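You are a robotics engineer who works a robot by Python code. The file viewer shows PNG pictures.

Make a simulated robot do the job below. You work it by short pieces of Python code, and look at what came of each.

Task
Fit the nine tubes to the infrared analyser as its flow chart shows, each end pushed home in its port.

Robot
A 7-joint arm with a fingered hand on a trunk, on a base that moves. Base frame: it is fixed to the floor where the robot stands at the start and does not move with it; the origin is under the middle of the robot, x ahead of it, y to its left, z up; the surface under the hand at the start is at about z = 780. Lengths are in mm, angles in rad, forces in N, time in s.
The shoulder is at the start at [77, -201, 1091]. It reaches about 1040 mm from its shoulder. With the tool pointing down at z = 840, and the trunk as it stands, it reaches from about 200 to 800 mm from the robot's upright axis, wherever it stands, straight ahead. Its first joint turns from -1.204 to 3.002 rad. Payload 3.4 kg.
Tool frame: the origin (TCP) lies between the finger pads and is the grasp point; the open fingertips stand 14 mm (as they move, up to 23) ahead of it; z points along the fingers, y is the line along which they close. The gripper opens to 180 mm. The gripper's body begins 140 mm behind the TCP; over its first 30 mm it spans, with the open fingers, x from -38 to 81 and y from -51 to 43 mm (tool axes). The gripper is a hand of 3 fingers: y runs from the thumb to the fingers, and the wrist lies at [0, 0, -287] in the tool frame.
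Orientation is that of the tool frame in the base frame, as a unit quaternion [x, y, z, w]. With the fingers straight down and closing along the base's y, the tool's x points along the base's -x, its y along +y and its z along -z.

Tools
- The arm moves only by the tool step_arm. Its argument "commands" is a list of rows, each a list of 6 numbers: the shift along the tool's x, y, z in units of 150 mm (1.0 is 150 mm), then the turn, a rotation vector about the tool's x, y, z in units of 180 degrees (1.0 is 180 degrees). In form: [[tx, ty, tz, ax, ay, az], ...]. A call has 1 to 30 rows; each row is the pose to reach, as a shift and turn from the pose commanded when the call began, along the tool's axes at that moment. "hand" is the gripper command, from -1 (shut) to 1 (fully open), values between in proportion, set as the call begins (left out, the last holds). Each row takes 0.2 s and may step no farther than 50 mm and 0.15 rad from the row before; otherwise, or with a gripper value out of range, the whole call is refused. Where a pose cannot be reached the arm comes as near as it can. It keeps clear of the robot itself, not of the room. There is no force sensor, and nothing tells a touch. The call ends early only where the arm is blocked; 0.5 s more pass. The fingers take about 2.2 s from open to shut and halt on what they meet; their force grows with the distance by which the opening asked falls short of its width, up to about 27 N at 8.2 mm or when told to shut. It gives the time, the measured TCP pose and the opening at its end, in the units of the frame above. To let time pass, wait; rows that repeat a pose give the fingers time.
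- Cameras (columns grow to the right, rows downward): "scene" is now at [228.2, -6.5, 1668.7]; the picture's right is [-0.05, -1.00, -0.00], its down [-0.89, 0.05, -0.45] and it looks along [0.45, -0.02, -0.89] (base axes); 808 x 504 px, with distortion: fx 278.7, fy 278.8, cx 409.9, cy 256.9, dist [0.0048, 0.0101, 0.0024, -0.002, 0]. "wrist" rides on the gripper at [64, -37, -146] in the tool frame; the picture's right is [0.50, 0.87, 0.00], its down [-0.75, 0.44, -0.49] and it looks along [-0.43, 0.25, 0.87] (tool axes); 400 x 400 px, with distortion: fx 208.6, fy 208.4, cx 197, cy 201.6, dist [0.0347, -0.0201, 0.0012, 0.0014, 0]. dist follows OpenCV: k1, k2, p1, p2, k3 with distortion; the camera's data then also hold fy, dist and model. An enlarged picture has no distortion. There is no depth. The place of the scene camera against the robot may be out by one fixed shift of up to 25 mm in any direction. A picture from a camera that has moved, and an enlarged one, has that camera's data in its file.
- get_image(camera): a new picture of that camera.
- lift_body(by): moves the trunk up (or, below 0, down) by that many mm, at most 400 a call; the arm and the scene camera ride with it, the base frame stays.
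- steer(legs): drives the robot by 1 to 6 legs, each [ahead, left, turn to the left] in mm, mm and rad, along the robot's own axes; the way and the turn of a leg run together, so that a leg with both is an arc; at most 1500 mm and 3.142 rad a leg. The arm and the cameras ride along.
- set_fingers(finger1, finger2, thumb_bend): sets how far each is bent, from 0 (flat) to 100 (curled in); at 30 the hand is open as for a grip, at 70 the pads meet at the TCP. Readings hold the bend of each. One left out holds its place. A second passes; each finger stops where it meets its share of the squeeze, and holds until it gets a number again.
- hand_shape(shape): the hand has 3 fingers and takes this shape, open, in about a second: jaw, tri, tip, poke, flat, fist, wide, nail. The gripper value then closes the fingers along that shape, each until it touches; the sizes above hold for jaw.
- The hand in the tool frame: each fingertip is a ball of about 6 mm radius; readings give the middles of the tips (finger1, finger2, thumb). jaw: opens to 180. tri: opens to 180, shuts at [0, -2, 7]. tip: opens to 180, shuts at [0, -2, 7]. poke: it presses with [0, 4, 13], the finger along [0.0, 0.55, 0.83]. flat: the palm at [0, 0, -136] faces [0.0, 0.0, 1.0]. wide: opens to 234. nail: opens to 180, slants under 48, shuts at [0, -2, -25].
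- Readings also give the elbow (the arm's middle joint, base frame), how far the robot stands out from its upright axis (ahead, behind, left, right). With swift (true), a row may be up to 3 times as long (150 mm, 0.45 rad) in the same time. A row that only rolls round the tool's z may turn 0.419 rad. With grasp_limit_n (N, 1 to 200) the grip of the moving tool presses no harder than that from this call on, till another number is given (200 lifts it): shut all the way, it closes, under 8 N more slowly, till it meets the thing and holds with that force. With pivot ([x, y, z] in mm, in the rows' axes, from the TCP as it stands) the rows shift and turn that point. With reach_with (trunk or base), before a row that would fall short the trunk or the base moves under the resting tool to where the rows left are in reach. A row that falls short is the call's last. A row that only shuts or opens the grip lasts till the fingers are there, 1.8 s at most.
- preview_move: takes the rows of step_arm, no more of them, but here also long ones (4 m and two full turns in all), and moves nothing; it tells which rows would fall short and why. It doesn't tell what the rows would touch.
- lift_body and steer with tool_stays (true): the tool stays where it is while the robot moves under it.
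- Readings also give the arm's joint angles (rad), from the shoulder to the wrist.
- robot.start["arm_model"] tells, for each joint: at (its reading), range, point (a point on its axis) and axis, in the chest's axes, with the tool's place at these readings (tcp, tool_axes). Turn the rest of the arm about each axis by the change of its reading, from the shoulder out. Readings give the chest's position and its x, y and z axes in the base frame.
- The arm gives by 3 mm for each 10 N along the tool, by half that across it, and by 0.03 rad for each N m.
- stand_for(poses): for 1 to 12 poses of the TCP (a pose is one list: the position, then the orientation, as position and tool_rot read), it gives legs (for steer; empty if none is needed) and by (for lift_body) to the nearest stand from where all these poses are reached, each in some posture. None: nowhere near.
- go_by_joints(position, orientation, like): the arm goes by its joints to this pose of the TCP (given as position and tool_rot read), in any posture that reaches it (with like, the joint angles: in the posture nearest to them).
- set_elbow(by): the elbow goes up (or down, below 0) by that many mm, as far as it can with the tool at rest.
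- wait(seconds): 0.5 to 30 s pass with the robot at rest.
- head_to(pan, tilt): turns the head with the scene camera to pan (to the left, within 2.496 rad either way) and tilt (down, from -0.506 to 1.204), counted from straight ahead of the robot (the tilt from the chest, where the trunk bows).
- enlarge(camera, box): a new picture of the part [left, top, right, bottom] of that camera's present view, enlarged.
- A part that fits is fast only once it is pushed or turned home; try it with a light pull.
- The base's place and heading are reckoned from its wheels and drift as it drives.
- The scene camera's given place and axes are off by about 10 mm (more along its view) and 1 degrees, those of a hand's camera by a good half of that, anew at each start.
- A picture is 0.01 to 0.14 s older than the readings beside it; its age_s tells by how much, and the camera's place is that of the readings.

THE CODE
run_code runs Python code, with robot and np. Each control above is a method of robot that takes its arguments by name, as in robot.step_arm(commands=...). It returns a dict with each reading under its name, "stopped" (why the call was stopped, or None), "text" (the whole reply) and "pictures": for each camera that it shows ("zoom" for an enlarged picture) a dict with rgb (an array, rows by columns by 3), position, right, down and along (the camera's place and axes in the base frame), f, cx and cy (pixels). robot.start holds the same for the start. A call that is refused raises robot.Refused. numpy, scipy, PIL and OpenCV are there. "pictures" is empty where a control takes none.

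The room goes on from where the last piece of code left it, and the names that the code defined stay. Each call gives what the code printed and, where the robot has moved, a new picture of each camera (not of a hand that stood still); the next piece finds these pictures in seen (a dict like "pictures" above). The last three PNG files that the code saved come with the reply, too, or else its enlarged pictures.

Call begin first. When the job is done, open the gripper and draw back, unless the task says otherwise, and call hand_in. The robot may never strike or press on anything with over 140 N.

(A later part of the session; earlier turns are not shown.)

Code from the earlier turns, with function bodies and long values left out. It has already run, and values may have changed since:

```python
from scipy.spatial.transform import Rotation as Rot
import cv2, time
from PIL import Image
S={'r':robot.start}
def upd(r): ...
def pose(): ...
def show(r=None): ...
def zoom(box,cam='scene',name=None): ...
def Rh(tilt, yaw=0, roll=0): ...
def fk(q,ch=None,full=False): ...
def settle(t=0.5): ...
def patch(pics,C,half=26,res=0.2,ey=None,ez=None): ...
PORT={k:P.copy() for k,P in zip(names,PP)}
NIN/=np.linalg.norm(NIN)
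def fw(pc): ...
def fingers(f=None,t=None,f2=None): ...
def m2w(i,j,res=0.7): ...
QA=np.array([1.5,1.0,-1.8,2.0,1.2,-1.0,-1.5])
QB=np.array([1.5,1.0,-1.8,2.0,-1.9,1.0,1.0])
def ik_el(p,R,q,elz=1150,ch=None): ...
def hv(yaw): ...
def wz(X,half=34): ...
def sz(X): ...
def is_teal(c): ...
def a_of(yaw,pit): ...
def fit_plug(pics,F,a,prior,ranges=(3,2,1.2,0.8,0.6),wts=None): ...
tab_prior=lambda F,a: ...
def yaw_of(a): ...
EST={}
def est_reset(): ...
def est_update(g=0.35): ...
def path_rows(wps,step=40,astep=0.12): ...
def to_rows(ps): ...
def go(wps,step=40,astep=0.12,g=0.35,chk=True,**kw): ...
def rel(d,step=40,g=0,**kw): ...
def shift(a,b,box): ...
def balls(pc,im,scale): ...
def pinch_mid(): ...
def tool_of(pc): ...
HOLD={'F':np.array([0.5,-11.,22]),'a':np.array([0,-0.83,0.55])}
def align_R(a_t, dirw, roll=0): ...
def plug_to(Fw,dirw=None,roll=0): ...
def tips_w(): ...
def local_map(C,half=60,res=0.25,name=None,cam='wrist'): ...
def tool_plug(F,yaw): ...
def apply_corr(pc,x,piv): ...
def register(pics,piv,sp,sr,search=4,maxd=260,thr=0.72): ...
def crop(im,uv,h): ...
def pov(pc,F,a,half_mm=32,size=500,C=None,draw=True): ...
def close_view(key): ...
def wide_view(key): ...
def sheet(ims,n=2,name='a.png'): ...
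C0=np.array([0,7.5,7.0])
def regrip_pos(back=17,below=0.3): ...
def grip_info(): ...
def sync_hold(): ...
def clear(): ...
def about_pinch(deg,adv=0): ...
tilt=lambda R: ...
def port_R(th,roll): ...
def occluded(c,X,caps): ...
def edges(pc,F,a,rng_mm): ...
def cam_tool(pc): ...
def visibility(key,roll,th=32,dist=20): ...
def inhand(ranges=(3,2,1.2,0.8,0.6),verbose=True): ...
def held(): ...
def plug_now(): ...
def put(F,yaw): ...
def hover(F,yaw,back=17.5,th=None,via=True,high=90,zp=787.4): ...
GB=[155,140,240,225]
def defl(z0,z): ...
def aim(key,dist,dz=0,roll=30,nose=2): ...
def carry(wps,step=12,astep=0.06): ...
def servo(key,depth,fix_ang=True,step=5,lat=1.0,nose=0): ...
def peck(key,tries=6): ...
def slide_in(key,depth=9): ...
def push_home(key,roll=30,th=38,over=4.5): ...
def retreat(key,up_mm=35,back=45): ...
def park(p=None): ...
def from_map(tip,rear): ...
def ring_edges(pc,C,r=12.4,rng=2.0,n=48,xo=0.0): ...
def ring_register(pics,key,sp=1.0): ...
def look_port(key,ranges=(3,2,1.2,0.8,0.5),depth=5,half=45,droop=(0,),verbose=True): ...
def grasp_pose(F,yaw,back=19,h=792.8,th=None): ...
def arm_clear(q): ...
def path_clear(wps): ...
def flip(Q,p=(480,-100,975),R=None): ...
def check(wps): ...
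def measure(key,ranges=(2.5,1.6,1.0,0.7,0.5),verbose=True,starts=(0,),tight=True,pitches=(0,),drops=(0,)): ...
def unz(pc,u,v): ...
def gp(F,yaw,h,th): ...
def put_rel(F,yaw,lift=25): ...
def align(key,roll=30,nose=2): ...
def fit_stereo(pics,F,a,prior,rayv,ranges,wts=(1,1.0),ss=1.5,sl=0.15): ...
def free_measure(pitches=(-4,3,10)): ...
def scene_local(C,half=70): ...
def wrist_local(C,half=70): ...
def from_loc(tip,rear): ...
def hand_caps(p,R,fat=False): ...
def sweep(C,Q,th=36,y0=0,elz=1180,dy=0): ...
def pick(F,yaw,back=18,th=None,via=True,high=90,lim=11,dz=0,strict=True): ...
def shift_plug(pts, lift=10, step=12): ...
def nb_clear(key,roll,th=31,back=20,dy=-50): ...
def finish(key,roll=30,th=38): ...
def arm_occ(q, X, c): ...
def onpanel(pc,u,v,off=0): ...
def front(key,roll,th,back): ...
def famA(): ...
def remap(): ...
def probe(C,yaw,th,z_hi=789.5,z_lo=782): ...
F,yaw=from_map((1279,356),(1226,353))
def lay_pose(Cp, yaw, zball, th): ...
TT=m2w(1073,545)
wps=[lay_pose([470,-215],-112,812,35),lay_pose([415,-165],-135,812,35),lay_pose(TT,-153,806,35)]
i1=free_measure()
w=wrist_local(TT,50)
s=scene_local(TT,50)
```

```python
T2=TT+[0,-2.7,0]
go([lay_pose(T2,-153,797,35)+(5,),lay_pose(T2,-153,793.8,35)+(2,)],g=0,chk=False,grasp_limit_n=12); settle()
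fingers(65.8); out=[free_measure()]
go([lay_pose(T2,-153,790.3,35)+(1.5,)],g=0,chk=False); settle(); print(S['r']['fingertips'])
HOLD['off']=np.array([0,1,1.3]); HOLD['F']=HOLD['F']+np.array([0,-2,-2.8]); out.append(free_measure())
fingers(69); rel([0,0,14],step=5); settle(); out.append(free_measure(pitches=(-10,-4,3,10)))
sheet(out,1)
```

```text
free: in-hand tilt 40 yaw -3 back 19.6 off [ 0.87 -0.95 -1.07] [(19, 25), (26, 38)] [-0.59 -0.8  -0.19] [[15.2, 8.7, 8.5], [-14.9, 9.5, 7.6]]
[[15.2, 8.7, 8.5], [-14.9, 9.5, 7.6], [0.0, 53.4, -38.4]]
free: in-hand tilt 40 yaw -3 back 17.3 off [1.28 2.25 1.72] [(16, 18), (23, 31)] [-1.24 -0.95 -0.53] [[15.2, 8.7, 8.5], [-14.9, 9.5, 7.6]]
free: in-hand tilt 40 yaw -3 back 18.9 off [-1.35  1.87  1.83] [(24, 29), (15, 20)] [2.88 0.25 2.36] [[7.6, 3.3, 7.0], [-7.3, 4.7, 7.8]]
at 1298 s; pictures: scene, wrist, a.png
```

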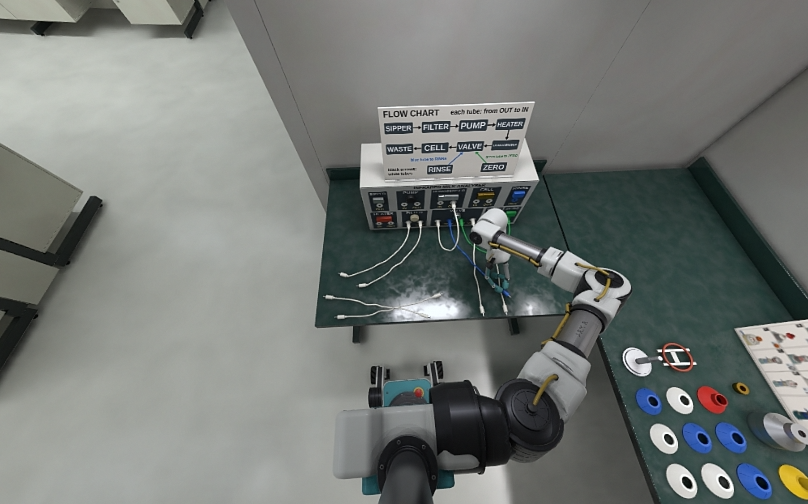

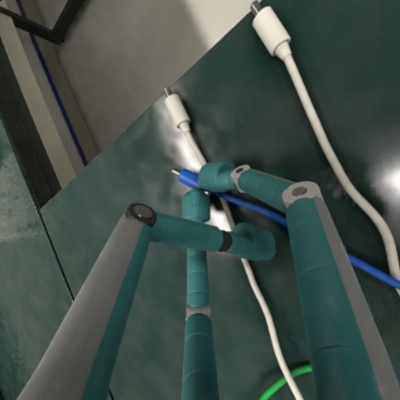

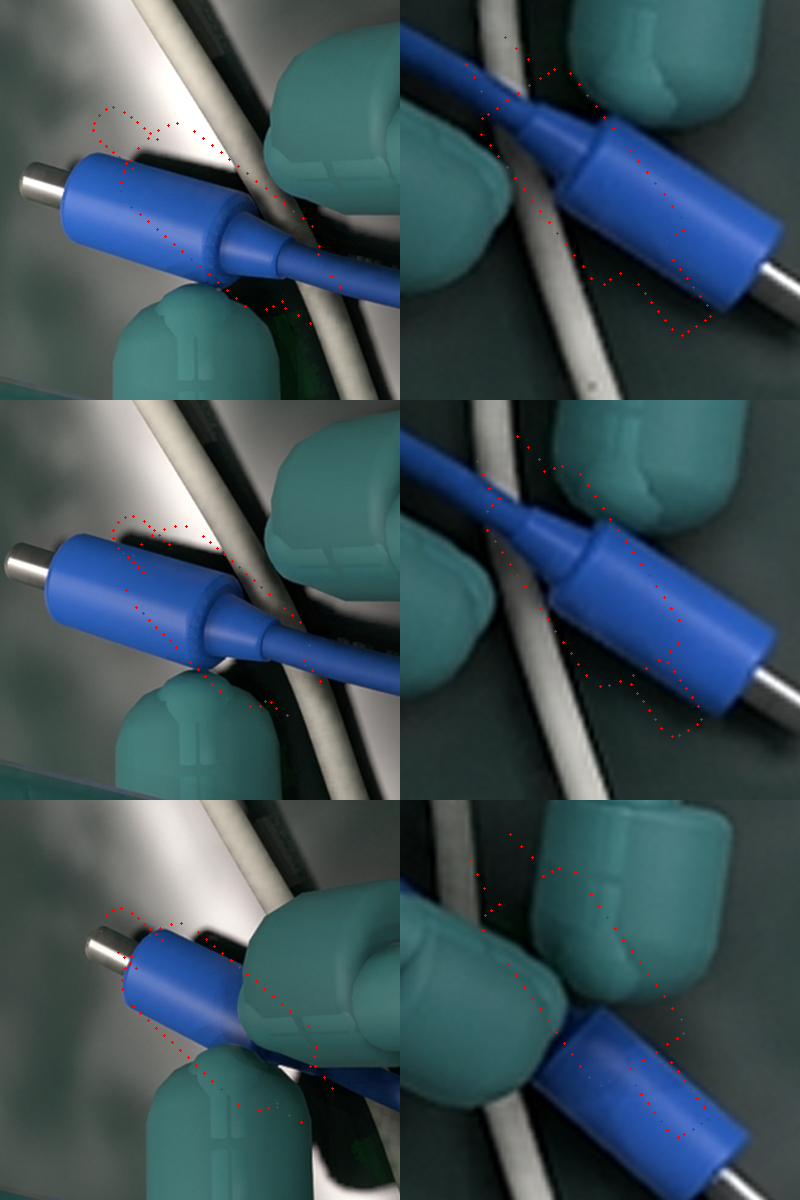

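```python
fingers(63); rel([0,0,45],step=15,g=0.4); settle()
w=wrist_local([370,-150,787]); Image.fromarray(w).save('b.png'); Image.fromarray(scene_local([370,-150,787])).save('a.png')
```

```text
at 1300 s; pictures: scene, wrist, b.png, a.png
```

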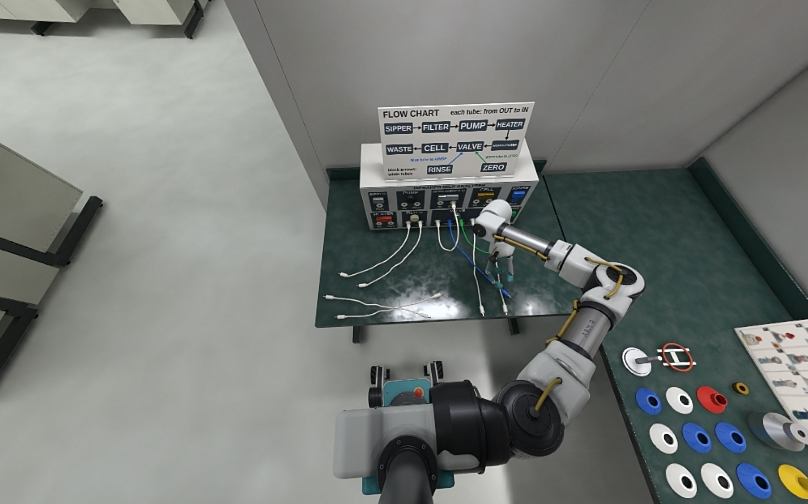

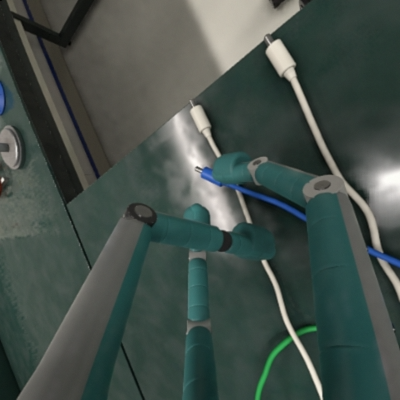

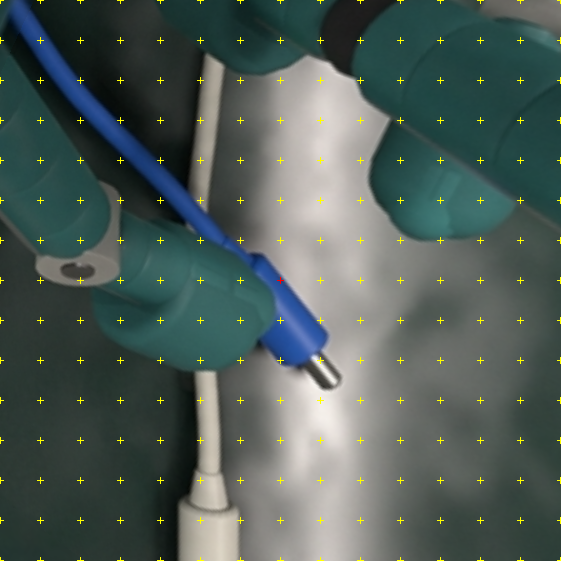

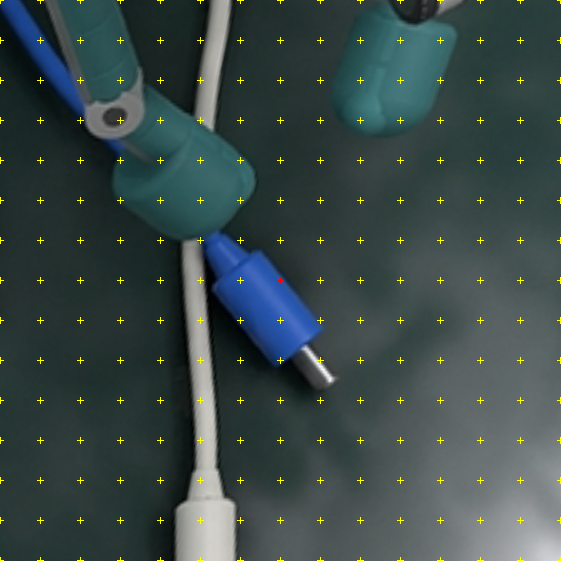

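```python
F,yaw=from_loc((330,384),(238,270)); print(F,yaw)
try: ims=pick(F,yaw,back=9,th=24,lim=8,dz=3.0,strict=False,via=False)
except RuntimeError as e: print(e); rel([0,0,-6],step=3)
shift_plug([(395,-197,-125)],lift=2,step=6); settle()
Image.fromarray(wrist_local([395,-190,787])).save('b.png')
```

```text
[ 352.41 -155.71  787.4 ] -141.0958615445958
plug [ 352.08 -156.27  786.52] yaw -141.4 pitch 1.4 [(54, 58)] moved [-0.34 -0.56 -0.88]
at table: shift [ 0.19  0.19 -0.09] [(41, 54)] z meas/cmd 802.3/801.2 finger defl [-11.78   5.71] [ 0.1  -0.02]
at table: shift [ 0.19  0.19 -0.09] [(41, 54)] z meas/cmd 801.4/801.7 finger defl [-0.07 -0.03] [ 0.03 -0.02]
inhand F [ 0.39  2.24 15.98] a [-0.02 -0.93  0.38] tilt 22.1 back 6.8 off [-1.06 -2.47 -6.14] [(37, 43)] [[8.1, 6.2, 7.1], [-9.2, 5.9, 7.5]]
not held
held True
at 1320 s; pictures: scene, wrist, a.png, b.png
```

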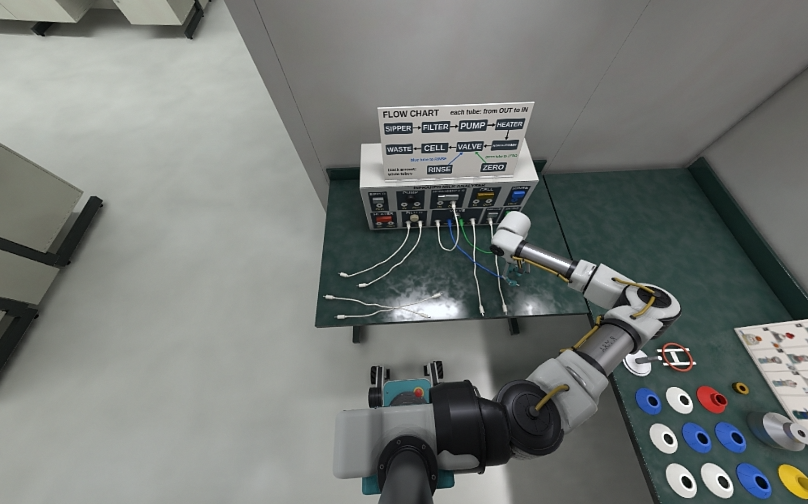

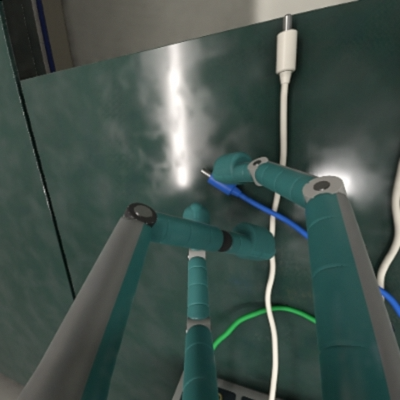

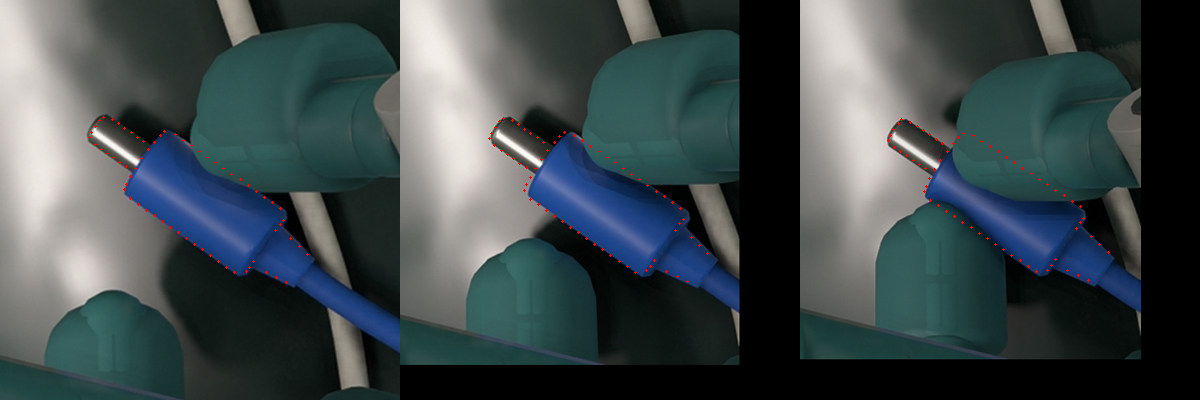

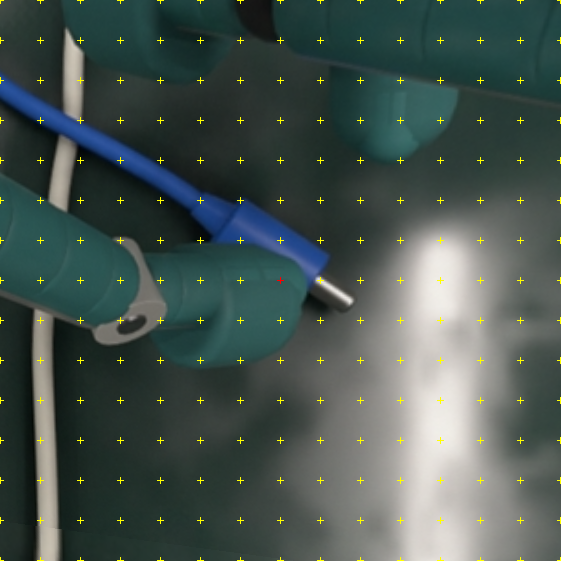

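```python
F,yaw=from_loc((351,306),(231,221)); print(F,yaw)
ims=pick(F,yaw,back=18,th=33,lim=9,via=False,strict=False)
carry([lay_pose([400,-165],-138,808,33),lay_pose(T2,-155,803,33)])
out=[free_measure()]; w=wrist_local(T2,50); s=scene_local(T2,50)
sheet([out[0],np.hstack([w[:400,:400],s[:400,:400]])],1); print(plug_now())
```

```text
[ 394.79 -198.87  787.4 ] -125.31121343963319
plug [ 395.23 -196.66  786.47] yaw -124.4 pitch 1.8 [(53, 54)] moved [ 0.44  2.21 -0.93]
at table: shift [-0.56 -0.68  0.44] [(54, 59)] z meas/cmd 800.3/798.8 finger defl [-1.05 -0.05] [-0.78  2.5 ]
inhand F [ 1.19 -6.56 19.07] a [ 0.07 -0.84  0.53] tilt 32.3 back 16.4 off [-0.47 -0.79 -1.18] [(48, 50)] [[10.5, 8.1, 9.5], [-11.3, 4.9, 8.7]]
free: in-hand tilt 39 yaw 1 back 16.9 off [-0.34 -1.13 -1.39] [(49, 52), (55, 59)] [ 0.42 -0.24  0.71] [[10.5, 8.1, 9.5], [-11.3, 4.9, 8.7]]
(array([ 361.35, -141.67,  798.05]), array([-0.91, -0.41, -0.11]))
at 1333 s; pictures: scene, wrist, a.png
```

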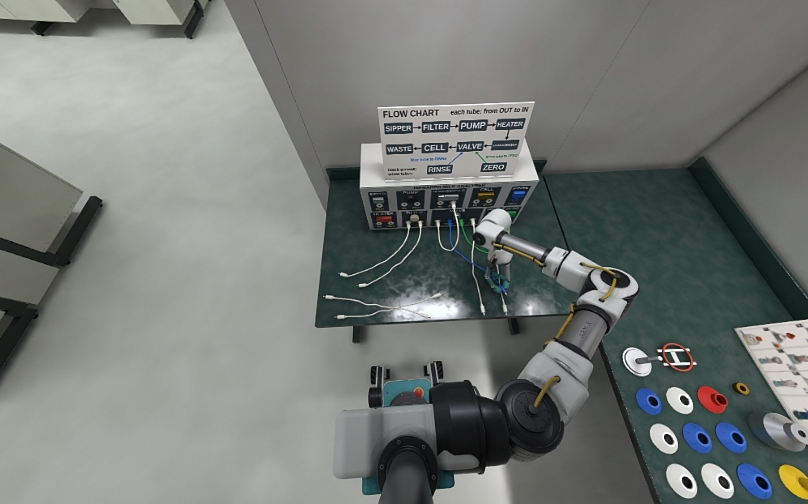

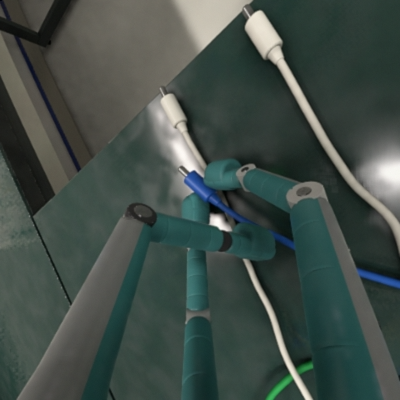

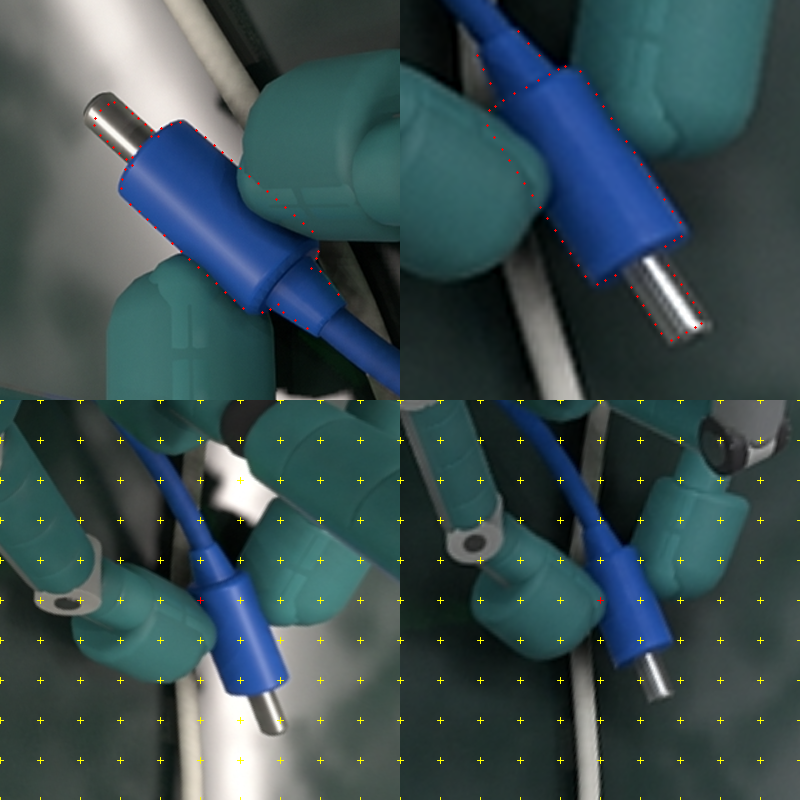

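```python
T3=T2+[0,4.0,0]; out=[]
go([lay_pose(T3,-155,798,33)+(4,),lay_pose(T3,-155,794,33)+(2,)],g=0,chk=False); settle()
for z in (792,790,788.5):
    go([lay_pose(T3,-155,z,33)+(1,)],g=0,chk=False); settle(); print(z,(pose()[0]+pose()[1]@C0)[2]); out.append(free_measure(pitches=(-8,0,6)))
sheet(out,1)
```

```text
792 792.6467259971353
free: in-hand tilt 39 yaw 1 back 17.0 off [-0.31 -1.01 -1.24] [(51, 53), (52, 60)] [-0.26  0.5   0.06] [[10.5, 8.1, 9.5], [-11.3, 4.9, 8.7]]
790 791.0467259971352
free: in-hand tilt 38 yaw -0 back 17.4 off [ 0.1  -0.47 -0.61] [(51, 52), (55, 61)] [0.63 0.32 0.5 ] [[11.4, 7.8, 9.4], [-11.3, 4.9, 8.7]]
788.5 789.7467259971353
free: in-hand tilt 29 yaw 5 back 17.3 off [-0.43  0.08  0.21] [(50, 58), (52, 63)] [ 0.84 -0.99 -0.09] [[10.4, 8.0, 9.6], [-11.3, 3.4, 8.3]]
at 1342 s; pictures: scene, wrist, a.png
```

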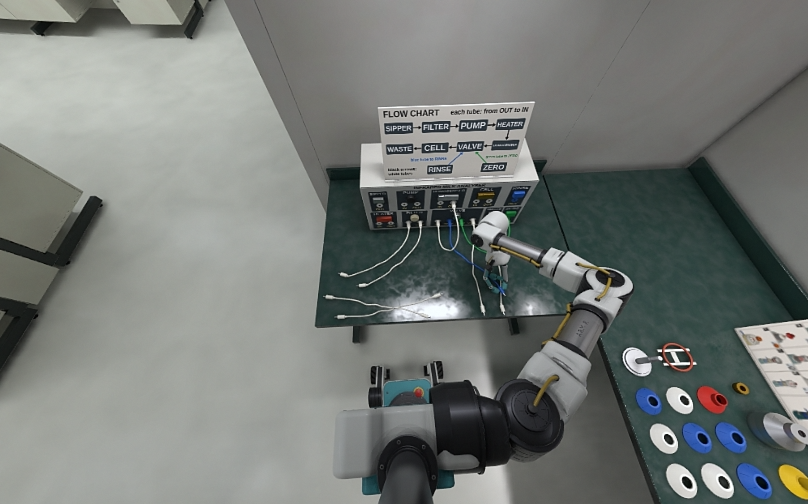

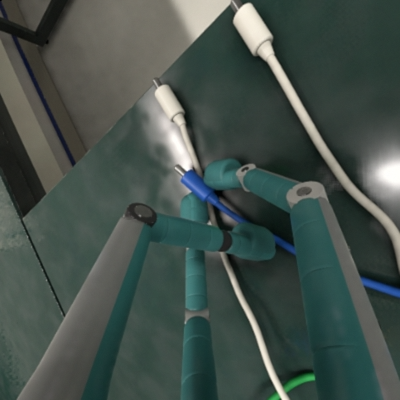

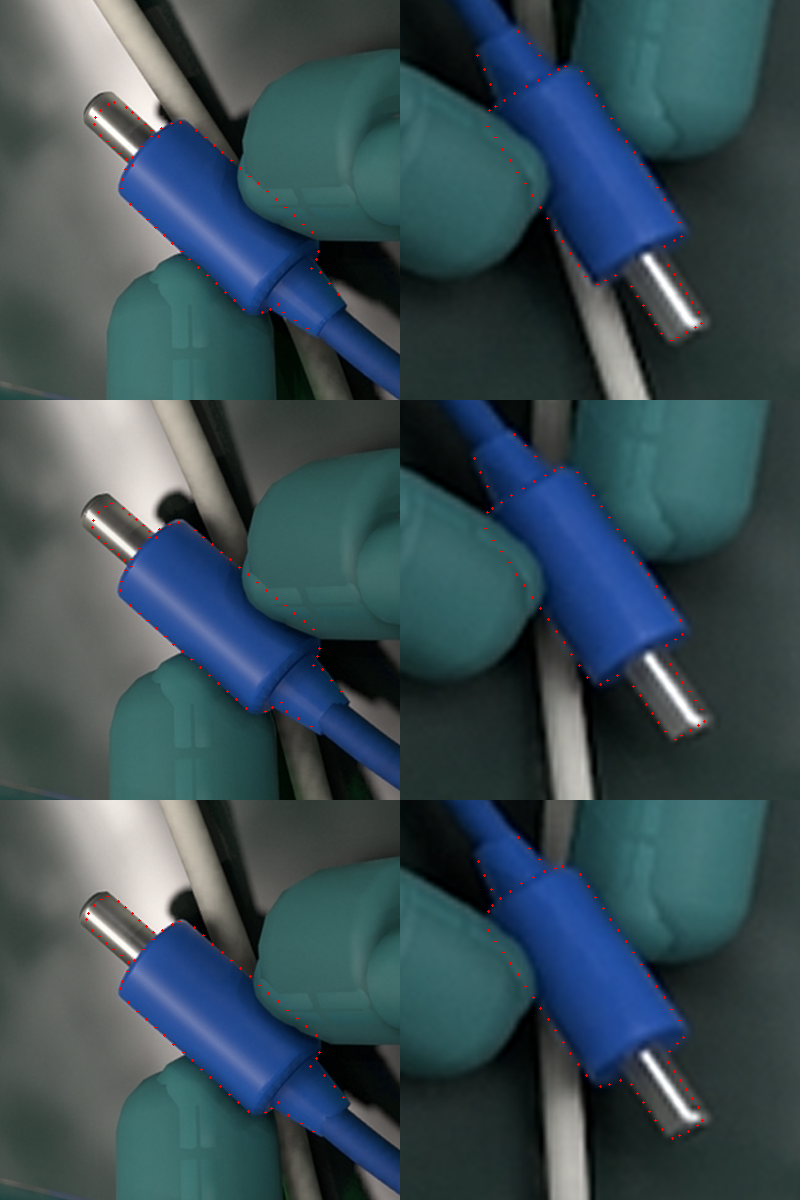

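```python
out=[]
for z in (787,785.8):
    go([lay_pose(T3,-155,z,33)+(1,)],g=0,chk=False); settle(); print(z,(pose()[0]+pose()[1]@C0)[2]); i=free_measure(pitches=(-6,0,6))
out.append(i)
rel([0,0,20],step=4); settle(); est_update(0.4)
for k in range(2): i=free_measure(pitches=(-6,0,6))
out.append(i); sheet(out,1)
```

```text
787 789.0489175139752
free: in-hand tilt 30 yaw 6 back 17.5 off [0.63 0.81 1.27] [(50, 60), (57, 63)] [ 0.33 -1.23 -0.36] [[11.5, 6.8, 8.1], [-10.6, 3.6, 8.1]]
785.8 787.7504413959529
free: in-hand tilt 28 yaw 5 back 17.8 off [0.41 1.15 2.12] [(52, 60), (57, 63)] [ 0.18 -0.3  -0.24] [[11.1, 6.3, 8.2], [-10.6, 3.6, 8.1]]
free: in-hand tilt 27 yaw 7 back 17.4 off [0.02 0.36 0.7 ] [(48, 60), (57, 66)] [ 0.23  0.17 -0.13] [[12.0, 7.0, 9.2], [-10.9, 3.9, 8.0]]
free: in-hand tilt 27 yaw 7 back 17.1 off [-0.32  0.65  1.36] [(49, 62), (57, 66)] [-0.14 -0.45 -0.96] [[12.0, 7.0, 9.2], [-10.9, 3.9, 8.0]]
at 1349 s; pictures: scene, wrist, a.png
```

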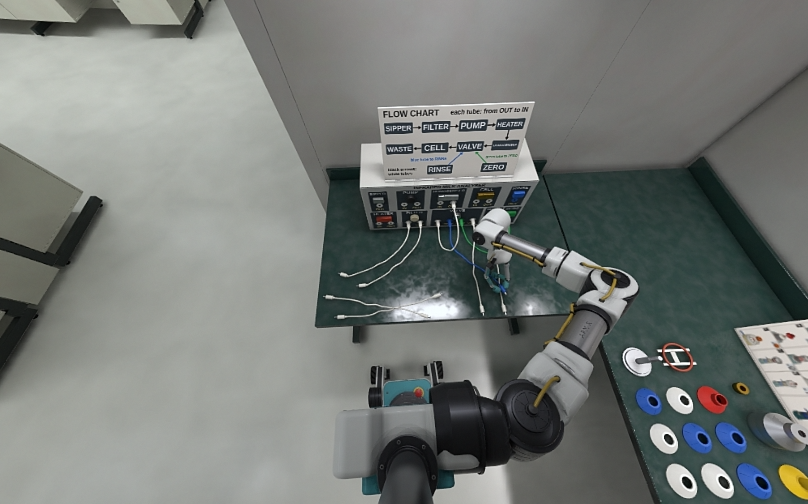

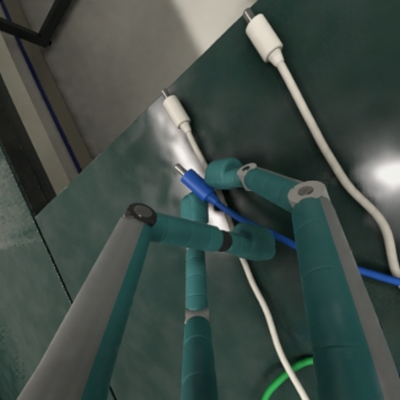

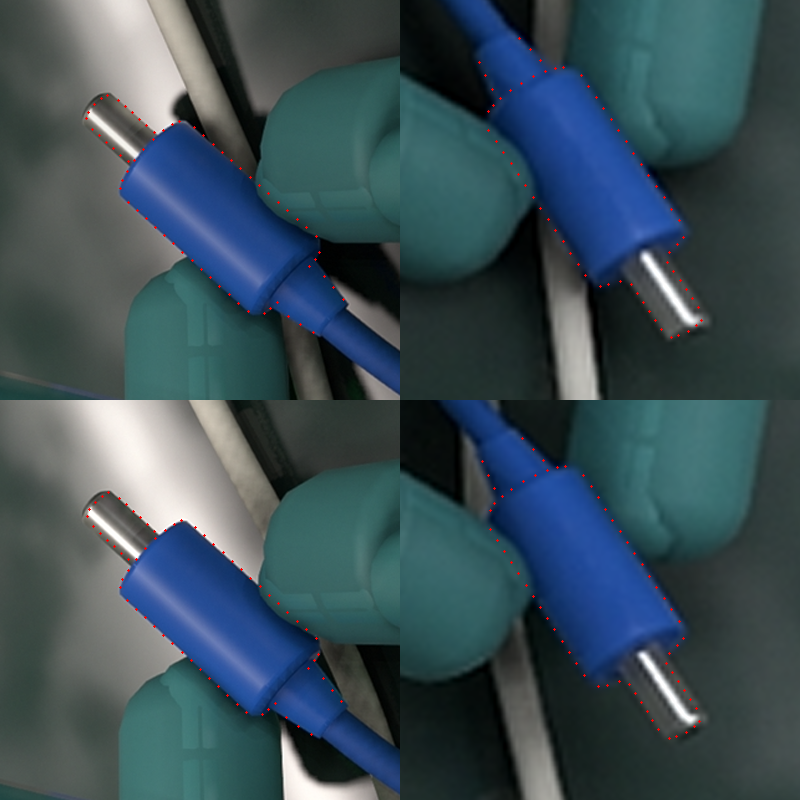

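```python
def bench(pts):
    out=[]
    for x,y,h in pts:
        carry([plug_to([x,y,808],hv(h))],step=10,astep=0.06); out.append(free_measure(pitches=(-8,0,8))); Fw,aw=plug_now(); print('   ->',np.round(Fw),'heading %.0f pitch %.0f'%(yaw_of(aw),np.degrees(np.arcsin(aw[2]))))
    return out
out=bench([(440,-215,-105),(510,-240,-70),(545,-238,-50)]); sheet(out,1)
```

```text
free: in-hand tilt 21 yaw 8 back 17.4 off [-0.25  0.65  1.74] [(51, 58), (45, 56)] [-0.15 -0.19  0.1 ] [[12.0, 7.0, 9.2], [-10.2, 4.0, 7.6]]
   -> [ 440. -214.  810.] heading -107 pitch 5
free: in-hand tilt 22 yaw 10 back 18.0 off [-0.3   0.92  2.38] [(54, 60), (0, 0)] [ 0. -0. -0.] [[12.0, 9.0, 9.1], [-10.2, 4.0, 7.6]]
   -> [ 509. -240.  809.] heading -71 pitch -1
free: in-hand tilt 23 yaw 12 back 17.8 off [-0.21  0.89  2.18] [(54, 60), (0, 0)] [-0.33 -0.12  0.93] [[12.0, 9.0, 9.1], [-10.2, 4.0, 7.6]]
   -> [ 545. -239.  808.] heading -52 pitch -1
at 1360 s; pictures: scene, wrist, a.png
```

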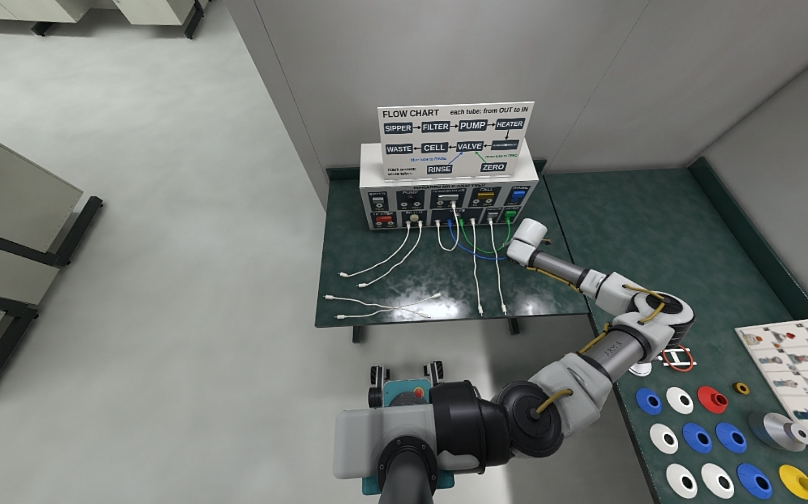

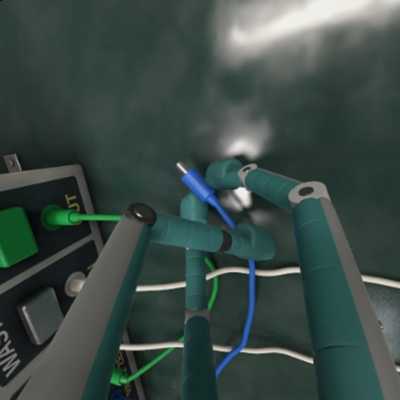

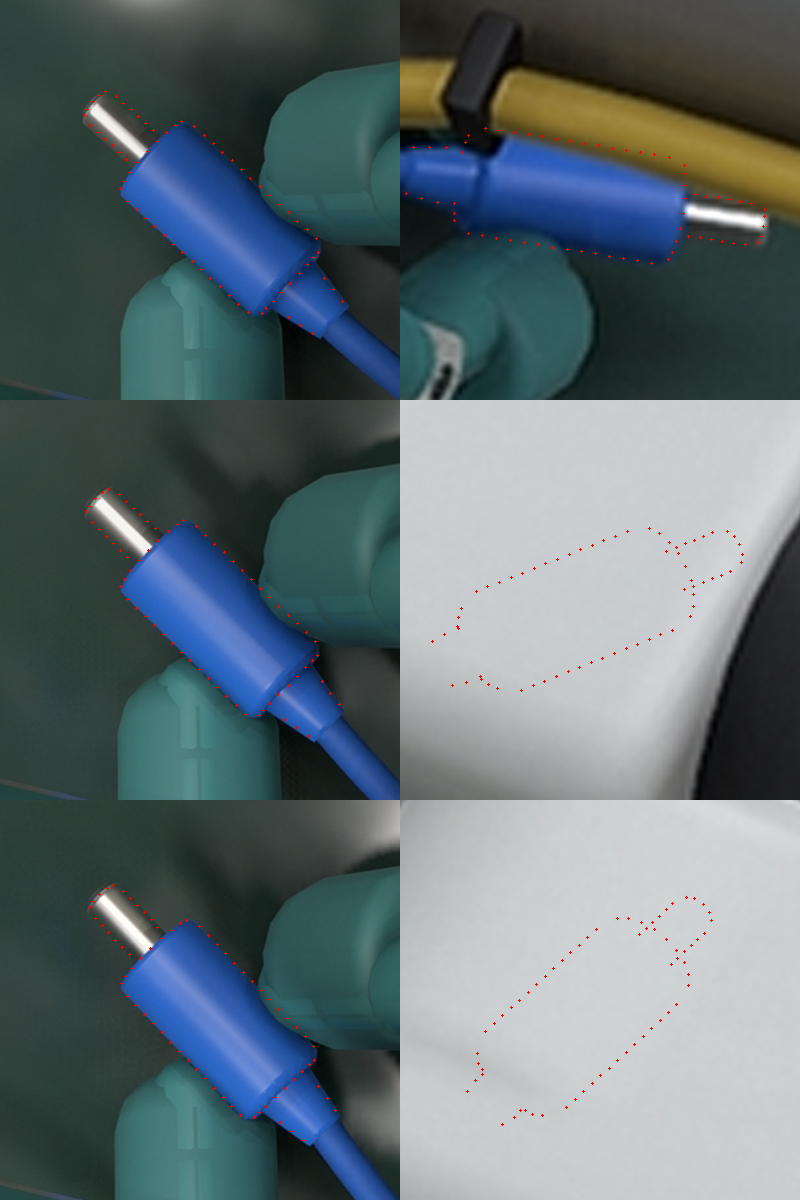

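```python
out=bench([(556,-236,-38),(560,-235,-29),(562,-235,-21)]); settle(3); out.append(free_measure(pitches=(-8,0,8))); sheet(out,2)
```

```text
free: in-hand tilt 21 yaw 16 back 18.5 off [-0.21  0.79  2.13] [(51, 60), (10, 14)] [-1.17 -0.59 -0.2 ] [[11.8, 9.3, 8.7], [-10.4, 4.8, 7.4]]
   -> [ 555. -237.  808.] heading -43 pitch 1
free: in-hand tilt 14 yaw 25 back 17.9 off [-0.55  0.98  4.42] [(59, 65), (9, 11)] [ 0.46  0.1  -0.08] [[10.9, 10.3, 9.2], [-8.6, 2.9, 7.1]]
   -> [ 558. -238.  812.] heading -38 pitch 6
Traceback (most recent call last):
  File "code143", line 1, in <module>
    out=bench([(556,-236,-38),(560,-235,-29),(562,-235,-21)]); settle(3); out.append(free_measure(pitches=(-8,0,8))); sheet(out,2)
  File "code142", line 4, in bench
    carry([plug_to([x,y,808],hv(h))],step=10,astep=0.06); out.append(free_measure(pitches=(-8,0,8))); Fw,aw=plug_now(); print('   ->',np.round(Fw),'heading %.0f pitch %.0f'%(yaw_of(aw),np.degrees(np.arcsin(aw[2]))))
    ~~~~~^^^^^^^^^^^^^^^^^^^^^^^^^^^^^^^^^^^^^^^^^^^^^^^
  File "code57", line 8, in carry
    if not held(): raise RuntimeError('dropped')
                   ^^^^^^^^^^^^^^^^^^^^^^^^^^^^^
RuntimeError: dropped
at 1370 s; pictures: scene, wrist, 2878_zoom.png, 2882_zoom.png, 2884_zoom.png
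```

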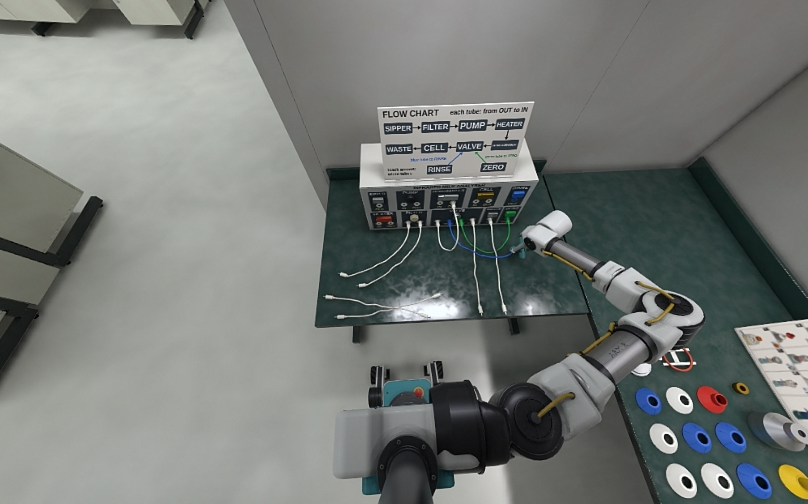

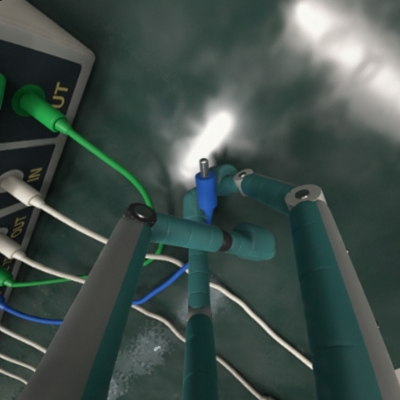

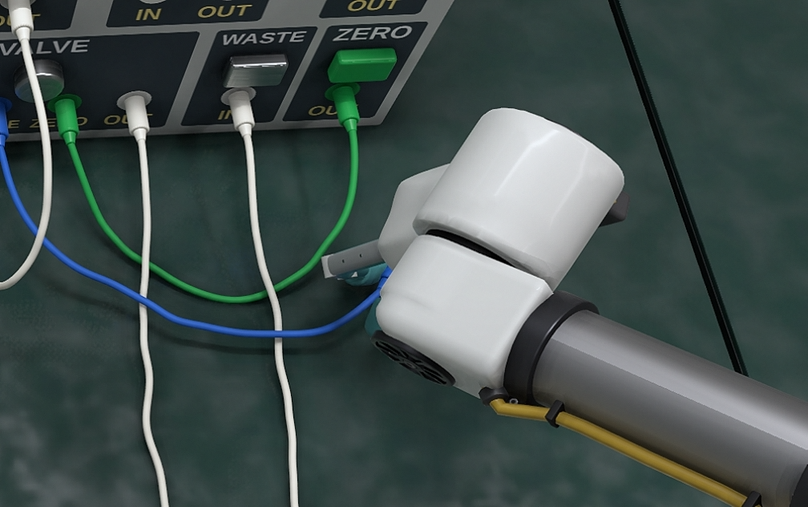

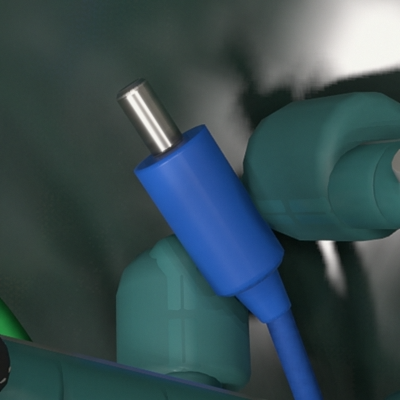

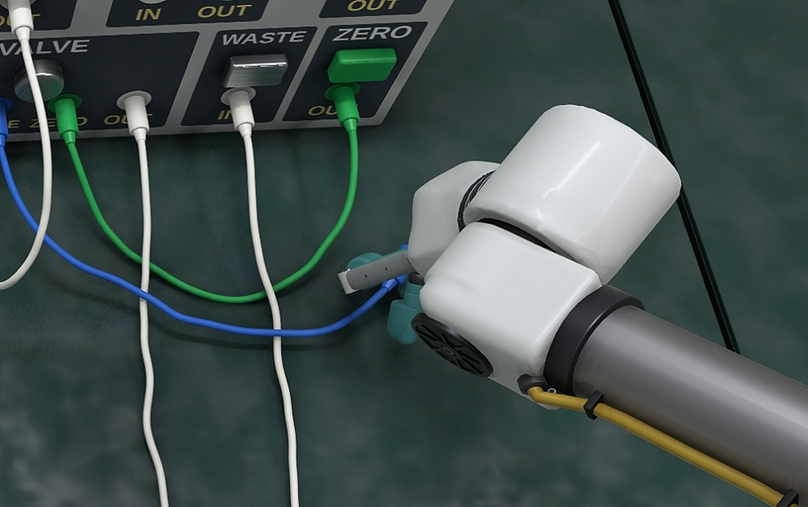

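```python
c=EST['p']+EST['R']@C0; print(c,yaw_of(-EST['R'][:,1]))
carry_ok=None
go([lay_pose([520,-235],-45,812,20),lay_pose([500,-235],-75,797,20)],step=10,astep=0.08); settle()
fingers(60); rel([0,0,50],step=12,g=0.4)
go([(np.array([480,-220,950.]),Rh(35,-50))],g=0.5)
flip(QB)
fingers(62,62); fingers(t=62); settle(); print(S['r']['bend'],S['r']['fingertips'])
im=remap()
```

```text
[ 544.5  -227.17  804.61] 4.457783664019801
True [ 0.89  1.32 -0.86  2.18 -2.3   1.4   1.16]
[-0.623, 2.093, 0.082, 2.435, 0.534, -0.981, -1.14] [118.0, -270.5, 1408.5]
[62.0, 62.0, 63.0] [[20.6, 11.2, 7.2], [-21.0, 11.7, 7.0], [0.2, -19.6, 6.2]]
at 1394 s; pictures: scene, wrist, a.png
```

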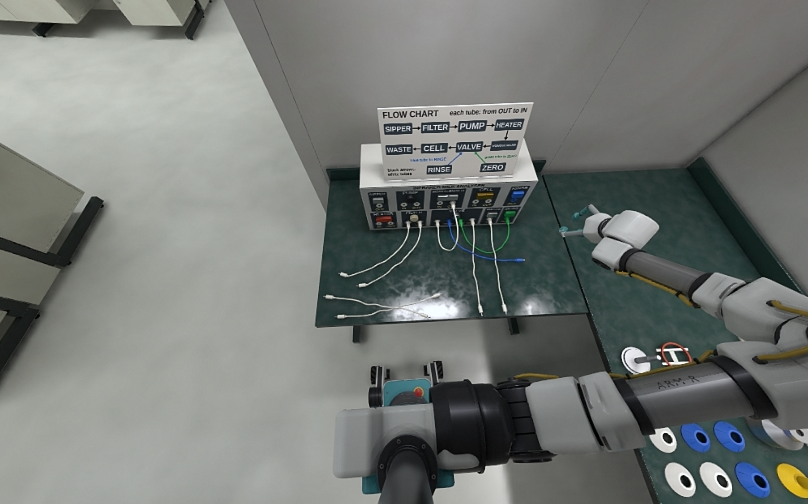

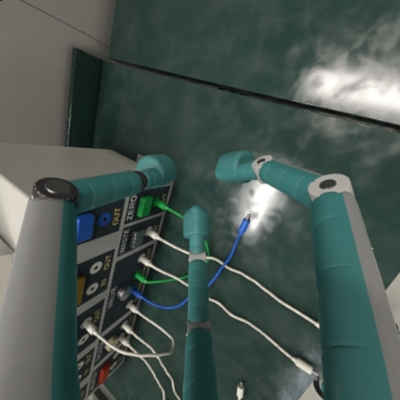

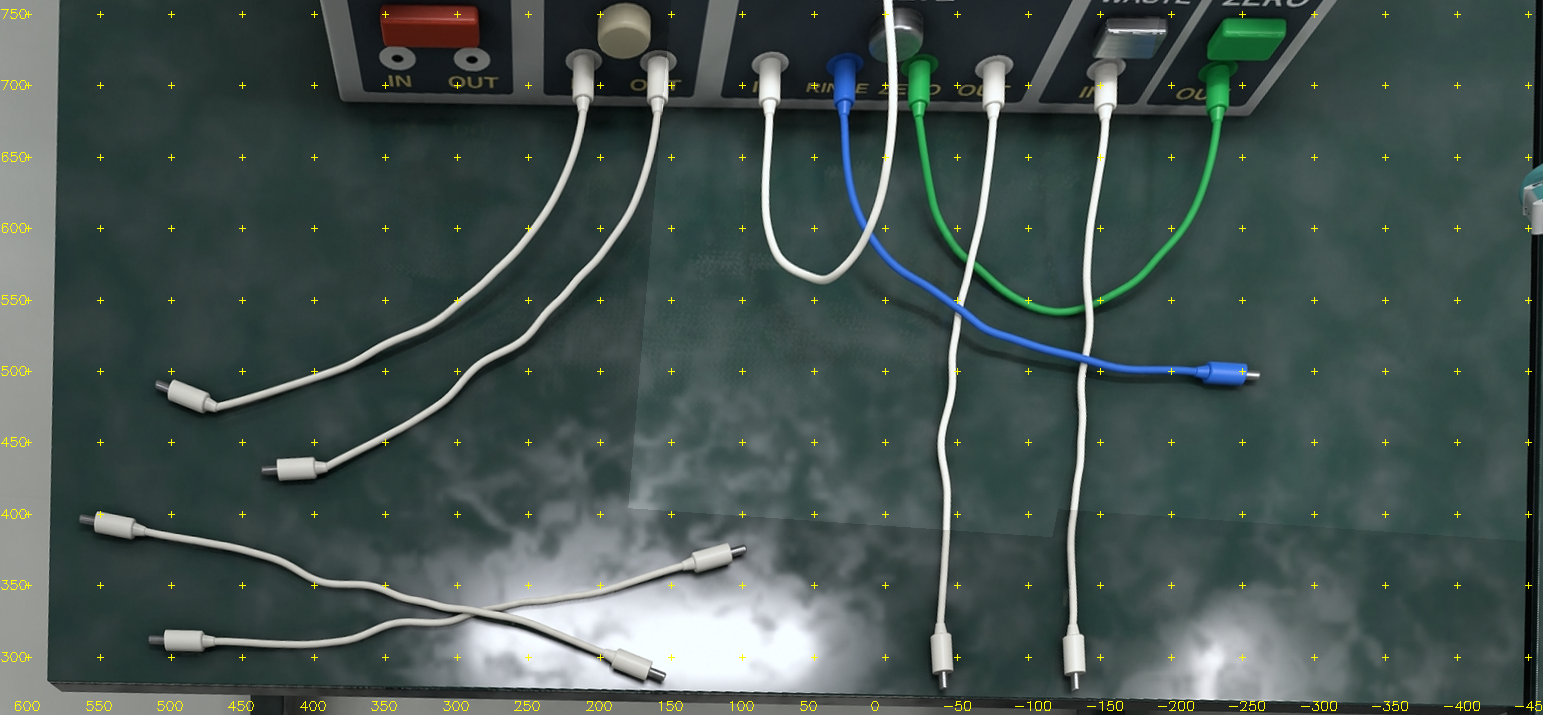

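```python
show()
p=np.array([520,-260,1000.]); R=Rh(30,-20)
for Q in (QB,QA):
    q,ok=ik_el(p,R,Q,1200); print(ok,q,fk(q,full=True)[2][3])
def flip(Q,p=(520,-260,1000),R=None,elz=1200):
    R=Rh(30,-20) if R is None else R; p=np.array(p,float)
    go([(np.array([min(EST['p'][0],520),EST['p'][1],max(EST['p'][2],990)]),None),(p,R)],g=0.6)
    q,ok=ik_el(p,R,Q,elz); print(ok,q)
    r=upd(robot.go_by_joints(position=[float(a) for a in p],orientation=[float(a) for a in Rot.from_matrix(R).as_quat()],like=[float(a) for a in q])); print(r['text'][:200]); settle(); est_reset(); print(r['joint angles'],r['elbow'])
flip(QB)
```

```text
t 1393.5
position [499.9, -340.0, 1030.6]
tool_rot [-0.579, 0.758, -0.239, 0.184]
grip_width 27.2
bend [62.0, 62.0, 62.0]
fingertips [[20.6, 11.2, 7.2], [-21.0, 11.7, 7.0], [0.0, -24.3, 6.9]]
joint angles [-0.098, 2.161, -0.478, 2.018, 1.189, -0.356, -2.028]
elbow [27.5, -264.9, 1464.5]
robot x, y, heading [-49.1, 262.5, -0.004]
trunk travel left (down, up) [-377.0, 166.0]
True [ 0.54  1.35 -0.35  1.71 -2.02  1.33  0.57] [  47.26 -316.95 1199.02]
True [ 0.45  1.37 -0.44  2.05  0.99 -1.33 -2.2 ] [  37.18 -318.53 1197.71]
True [ 0.54  1.35 -0.35  1.71 -2.02  1.33  0.56]
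t: 1399.8
position: [520.5, -260.3, 999.8]
tool_rot: [-0.553, 0.792, -0.21, 0.148]
grip_width: 27.2
shape: fingers
bend: [62.0, 62.0, 62.0]
fingertips: [[20.6, 11.2, 7.2], [-21.0, 11.7, 7.0], [0.0, -2
[0.541, 1.363, -0.354, 1.721, -2.012, 1.325, 0.576] [45.2, -312.4, 1206.6]
at 1400 s; pictures: scene, wrist
```

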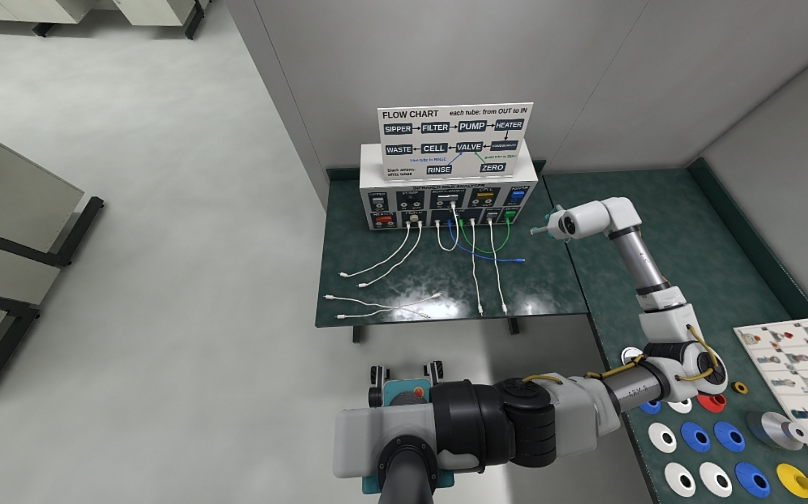

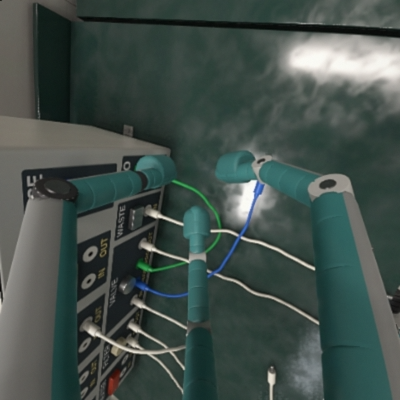

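```python
key='rinse'
zs=sz(PORT[key]+[0,0,20]); (zs,),_,ts=register([zs],PORT[key],3,0.002,search=5,maxd=330); print(ts)
ims=[]
for off in (0,11):
    im,ok,g=patch([zs],PORT[key]-NIN*off,70,0.3); im=np.ascontiguousarray(im.astype(np.uint8)); n=len(g)
    for d in range(-60,61,10):
        for e in range(-60,61,10): cv2.drawMarker(im,(int(n/2+d/0.3),int(n/2+e/0.3)),(255,0,0) if d==e==0 else (255,255,0),cv2.MARKER_CROSS,5,1)
    ims.append(im)
sheet(ims,2)
```

```text
3 ports rms 0.02 corr [ 0.24 -2.27 -0.9 ]
at 1400 s; pictures: a.png
```

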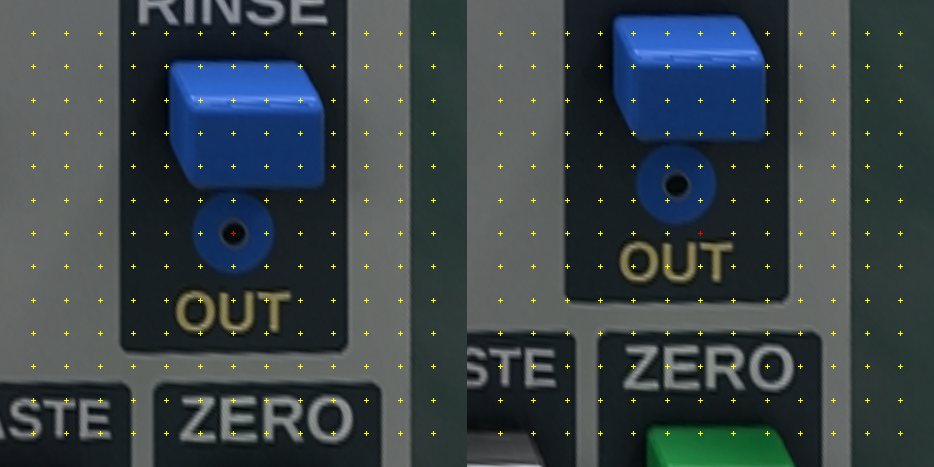

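```python
F,yaw=from_map((1260,375),(1208,372)); print(F,yaw)
ims=pick(F,yaw,back=22,th=42,lim=11,high=60)
i1=free_measure(pitches=(-8,0,8))
T3=np.array([380,-129.0,787])
wps=[lay_pose([455,-205],-112,812,42),lay_pose([410,-160],-132,810,42),lay_pose(T3,-146,803,42)]
print(path_clear(wps)); carry(wps)
i2=free_measure(pitches=(-8,0,8)); w=wrist_local(T3,50); s=scene_local(T3,50)
sheet([i1,i2,np.hstack([w[:400,:400],s[:400,:400]])],1); print(plug_now())
```

```text
[ 498.12 -251.29  787.4 ] -93.30186567443504
plug [ 497.47 -250.25  786.7 ] yaw -93.1 pitch -0.3 [(52, 53)] moved [-0.64  1.04 -0.7 ]
at table: shift [-0.61 -0.74  0.67] [(55, 62)] z meas/cmd 798.8/799.0 finger defl [-0.1   0.25] [ 0.94 -3.01]
at table: shift [-0.61 -0.74  0.67] [(55, 62)] z meas/cmd 798.9/799.5 finger defl [-0.04  0.08] [ 0.03 -0.02]
inhand F [ 2.   -7.73 24.2 ] a [ 0.04 -0.71  0.7 ] tilt 44.6 back 21.3 off [ 0.55 -0.98 -1.02] [(46, 51)] [[12.0, 8.1, 8.9], [-8.6, 4.7, 7.6]]
free: in-hand tilt 46 yaw 2 back 21.3 off [ 0.45 -0.86 -0.84] [(46, 53), (44, 56)] [ 0.07 -0.33  0.17] [[12.0, 8.1, 8.9], [-8.6, 4.7, 7.6]]
(array([ 34, 104]), array([ 1.15,  0.77, -1.44,  1.18, -1.93,  2.01,  2.95]))
free: in-hand tilt 48 yaw 1 back 21.6 off [ 0.5  -0.82 -0.76] [(46, 51), (54, 59)] [ 0.14 -1.    0.53] [[12.0, 8.1, 8.9], [-8.6, 4.7, 7.6]]
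(array([ 359.4 , -141.  ,  799.99]), array([-0.84, -0.54, -0.1 ]))
at 1422 s; pictures: scene, wrist, a.png
```

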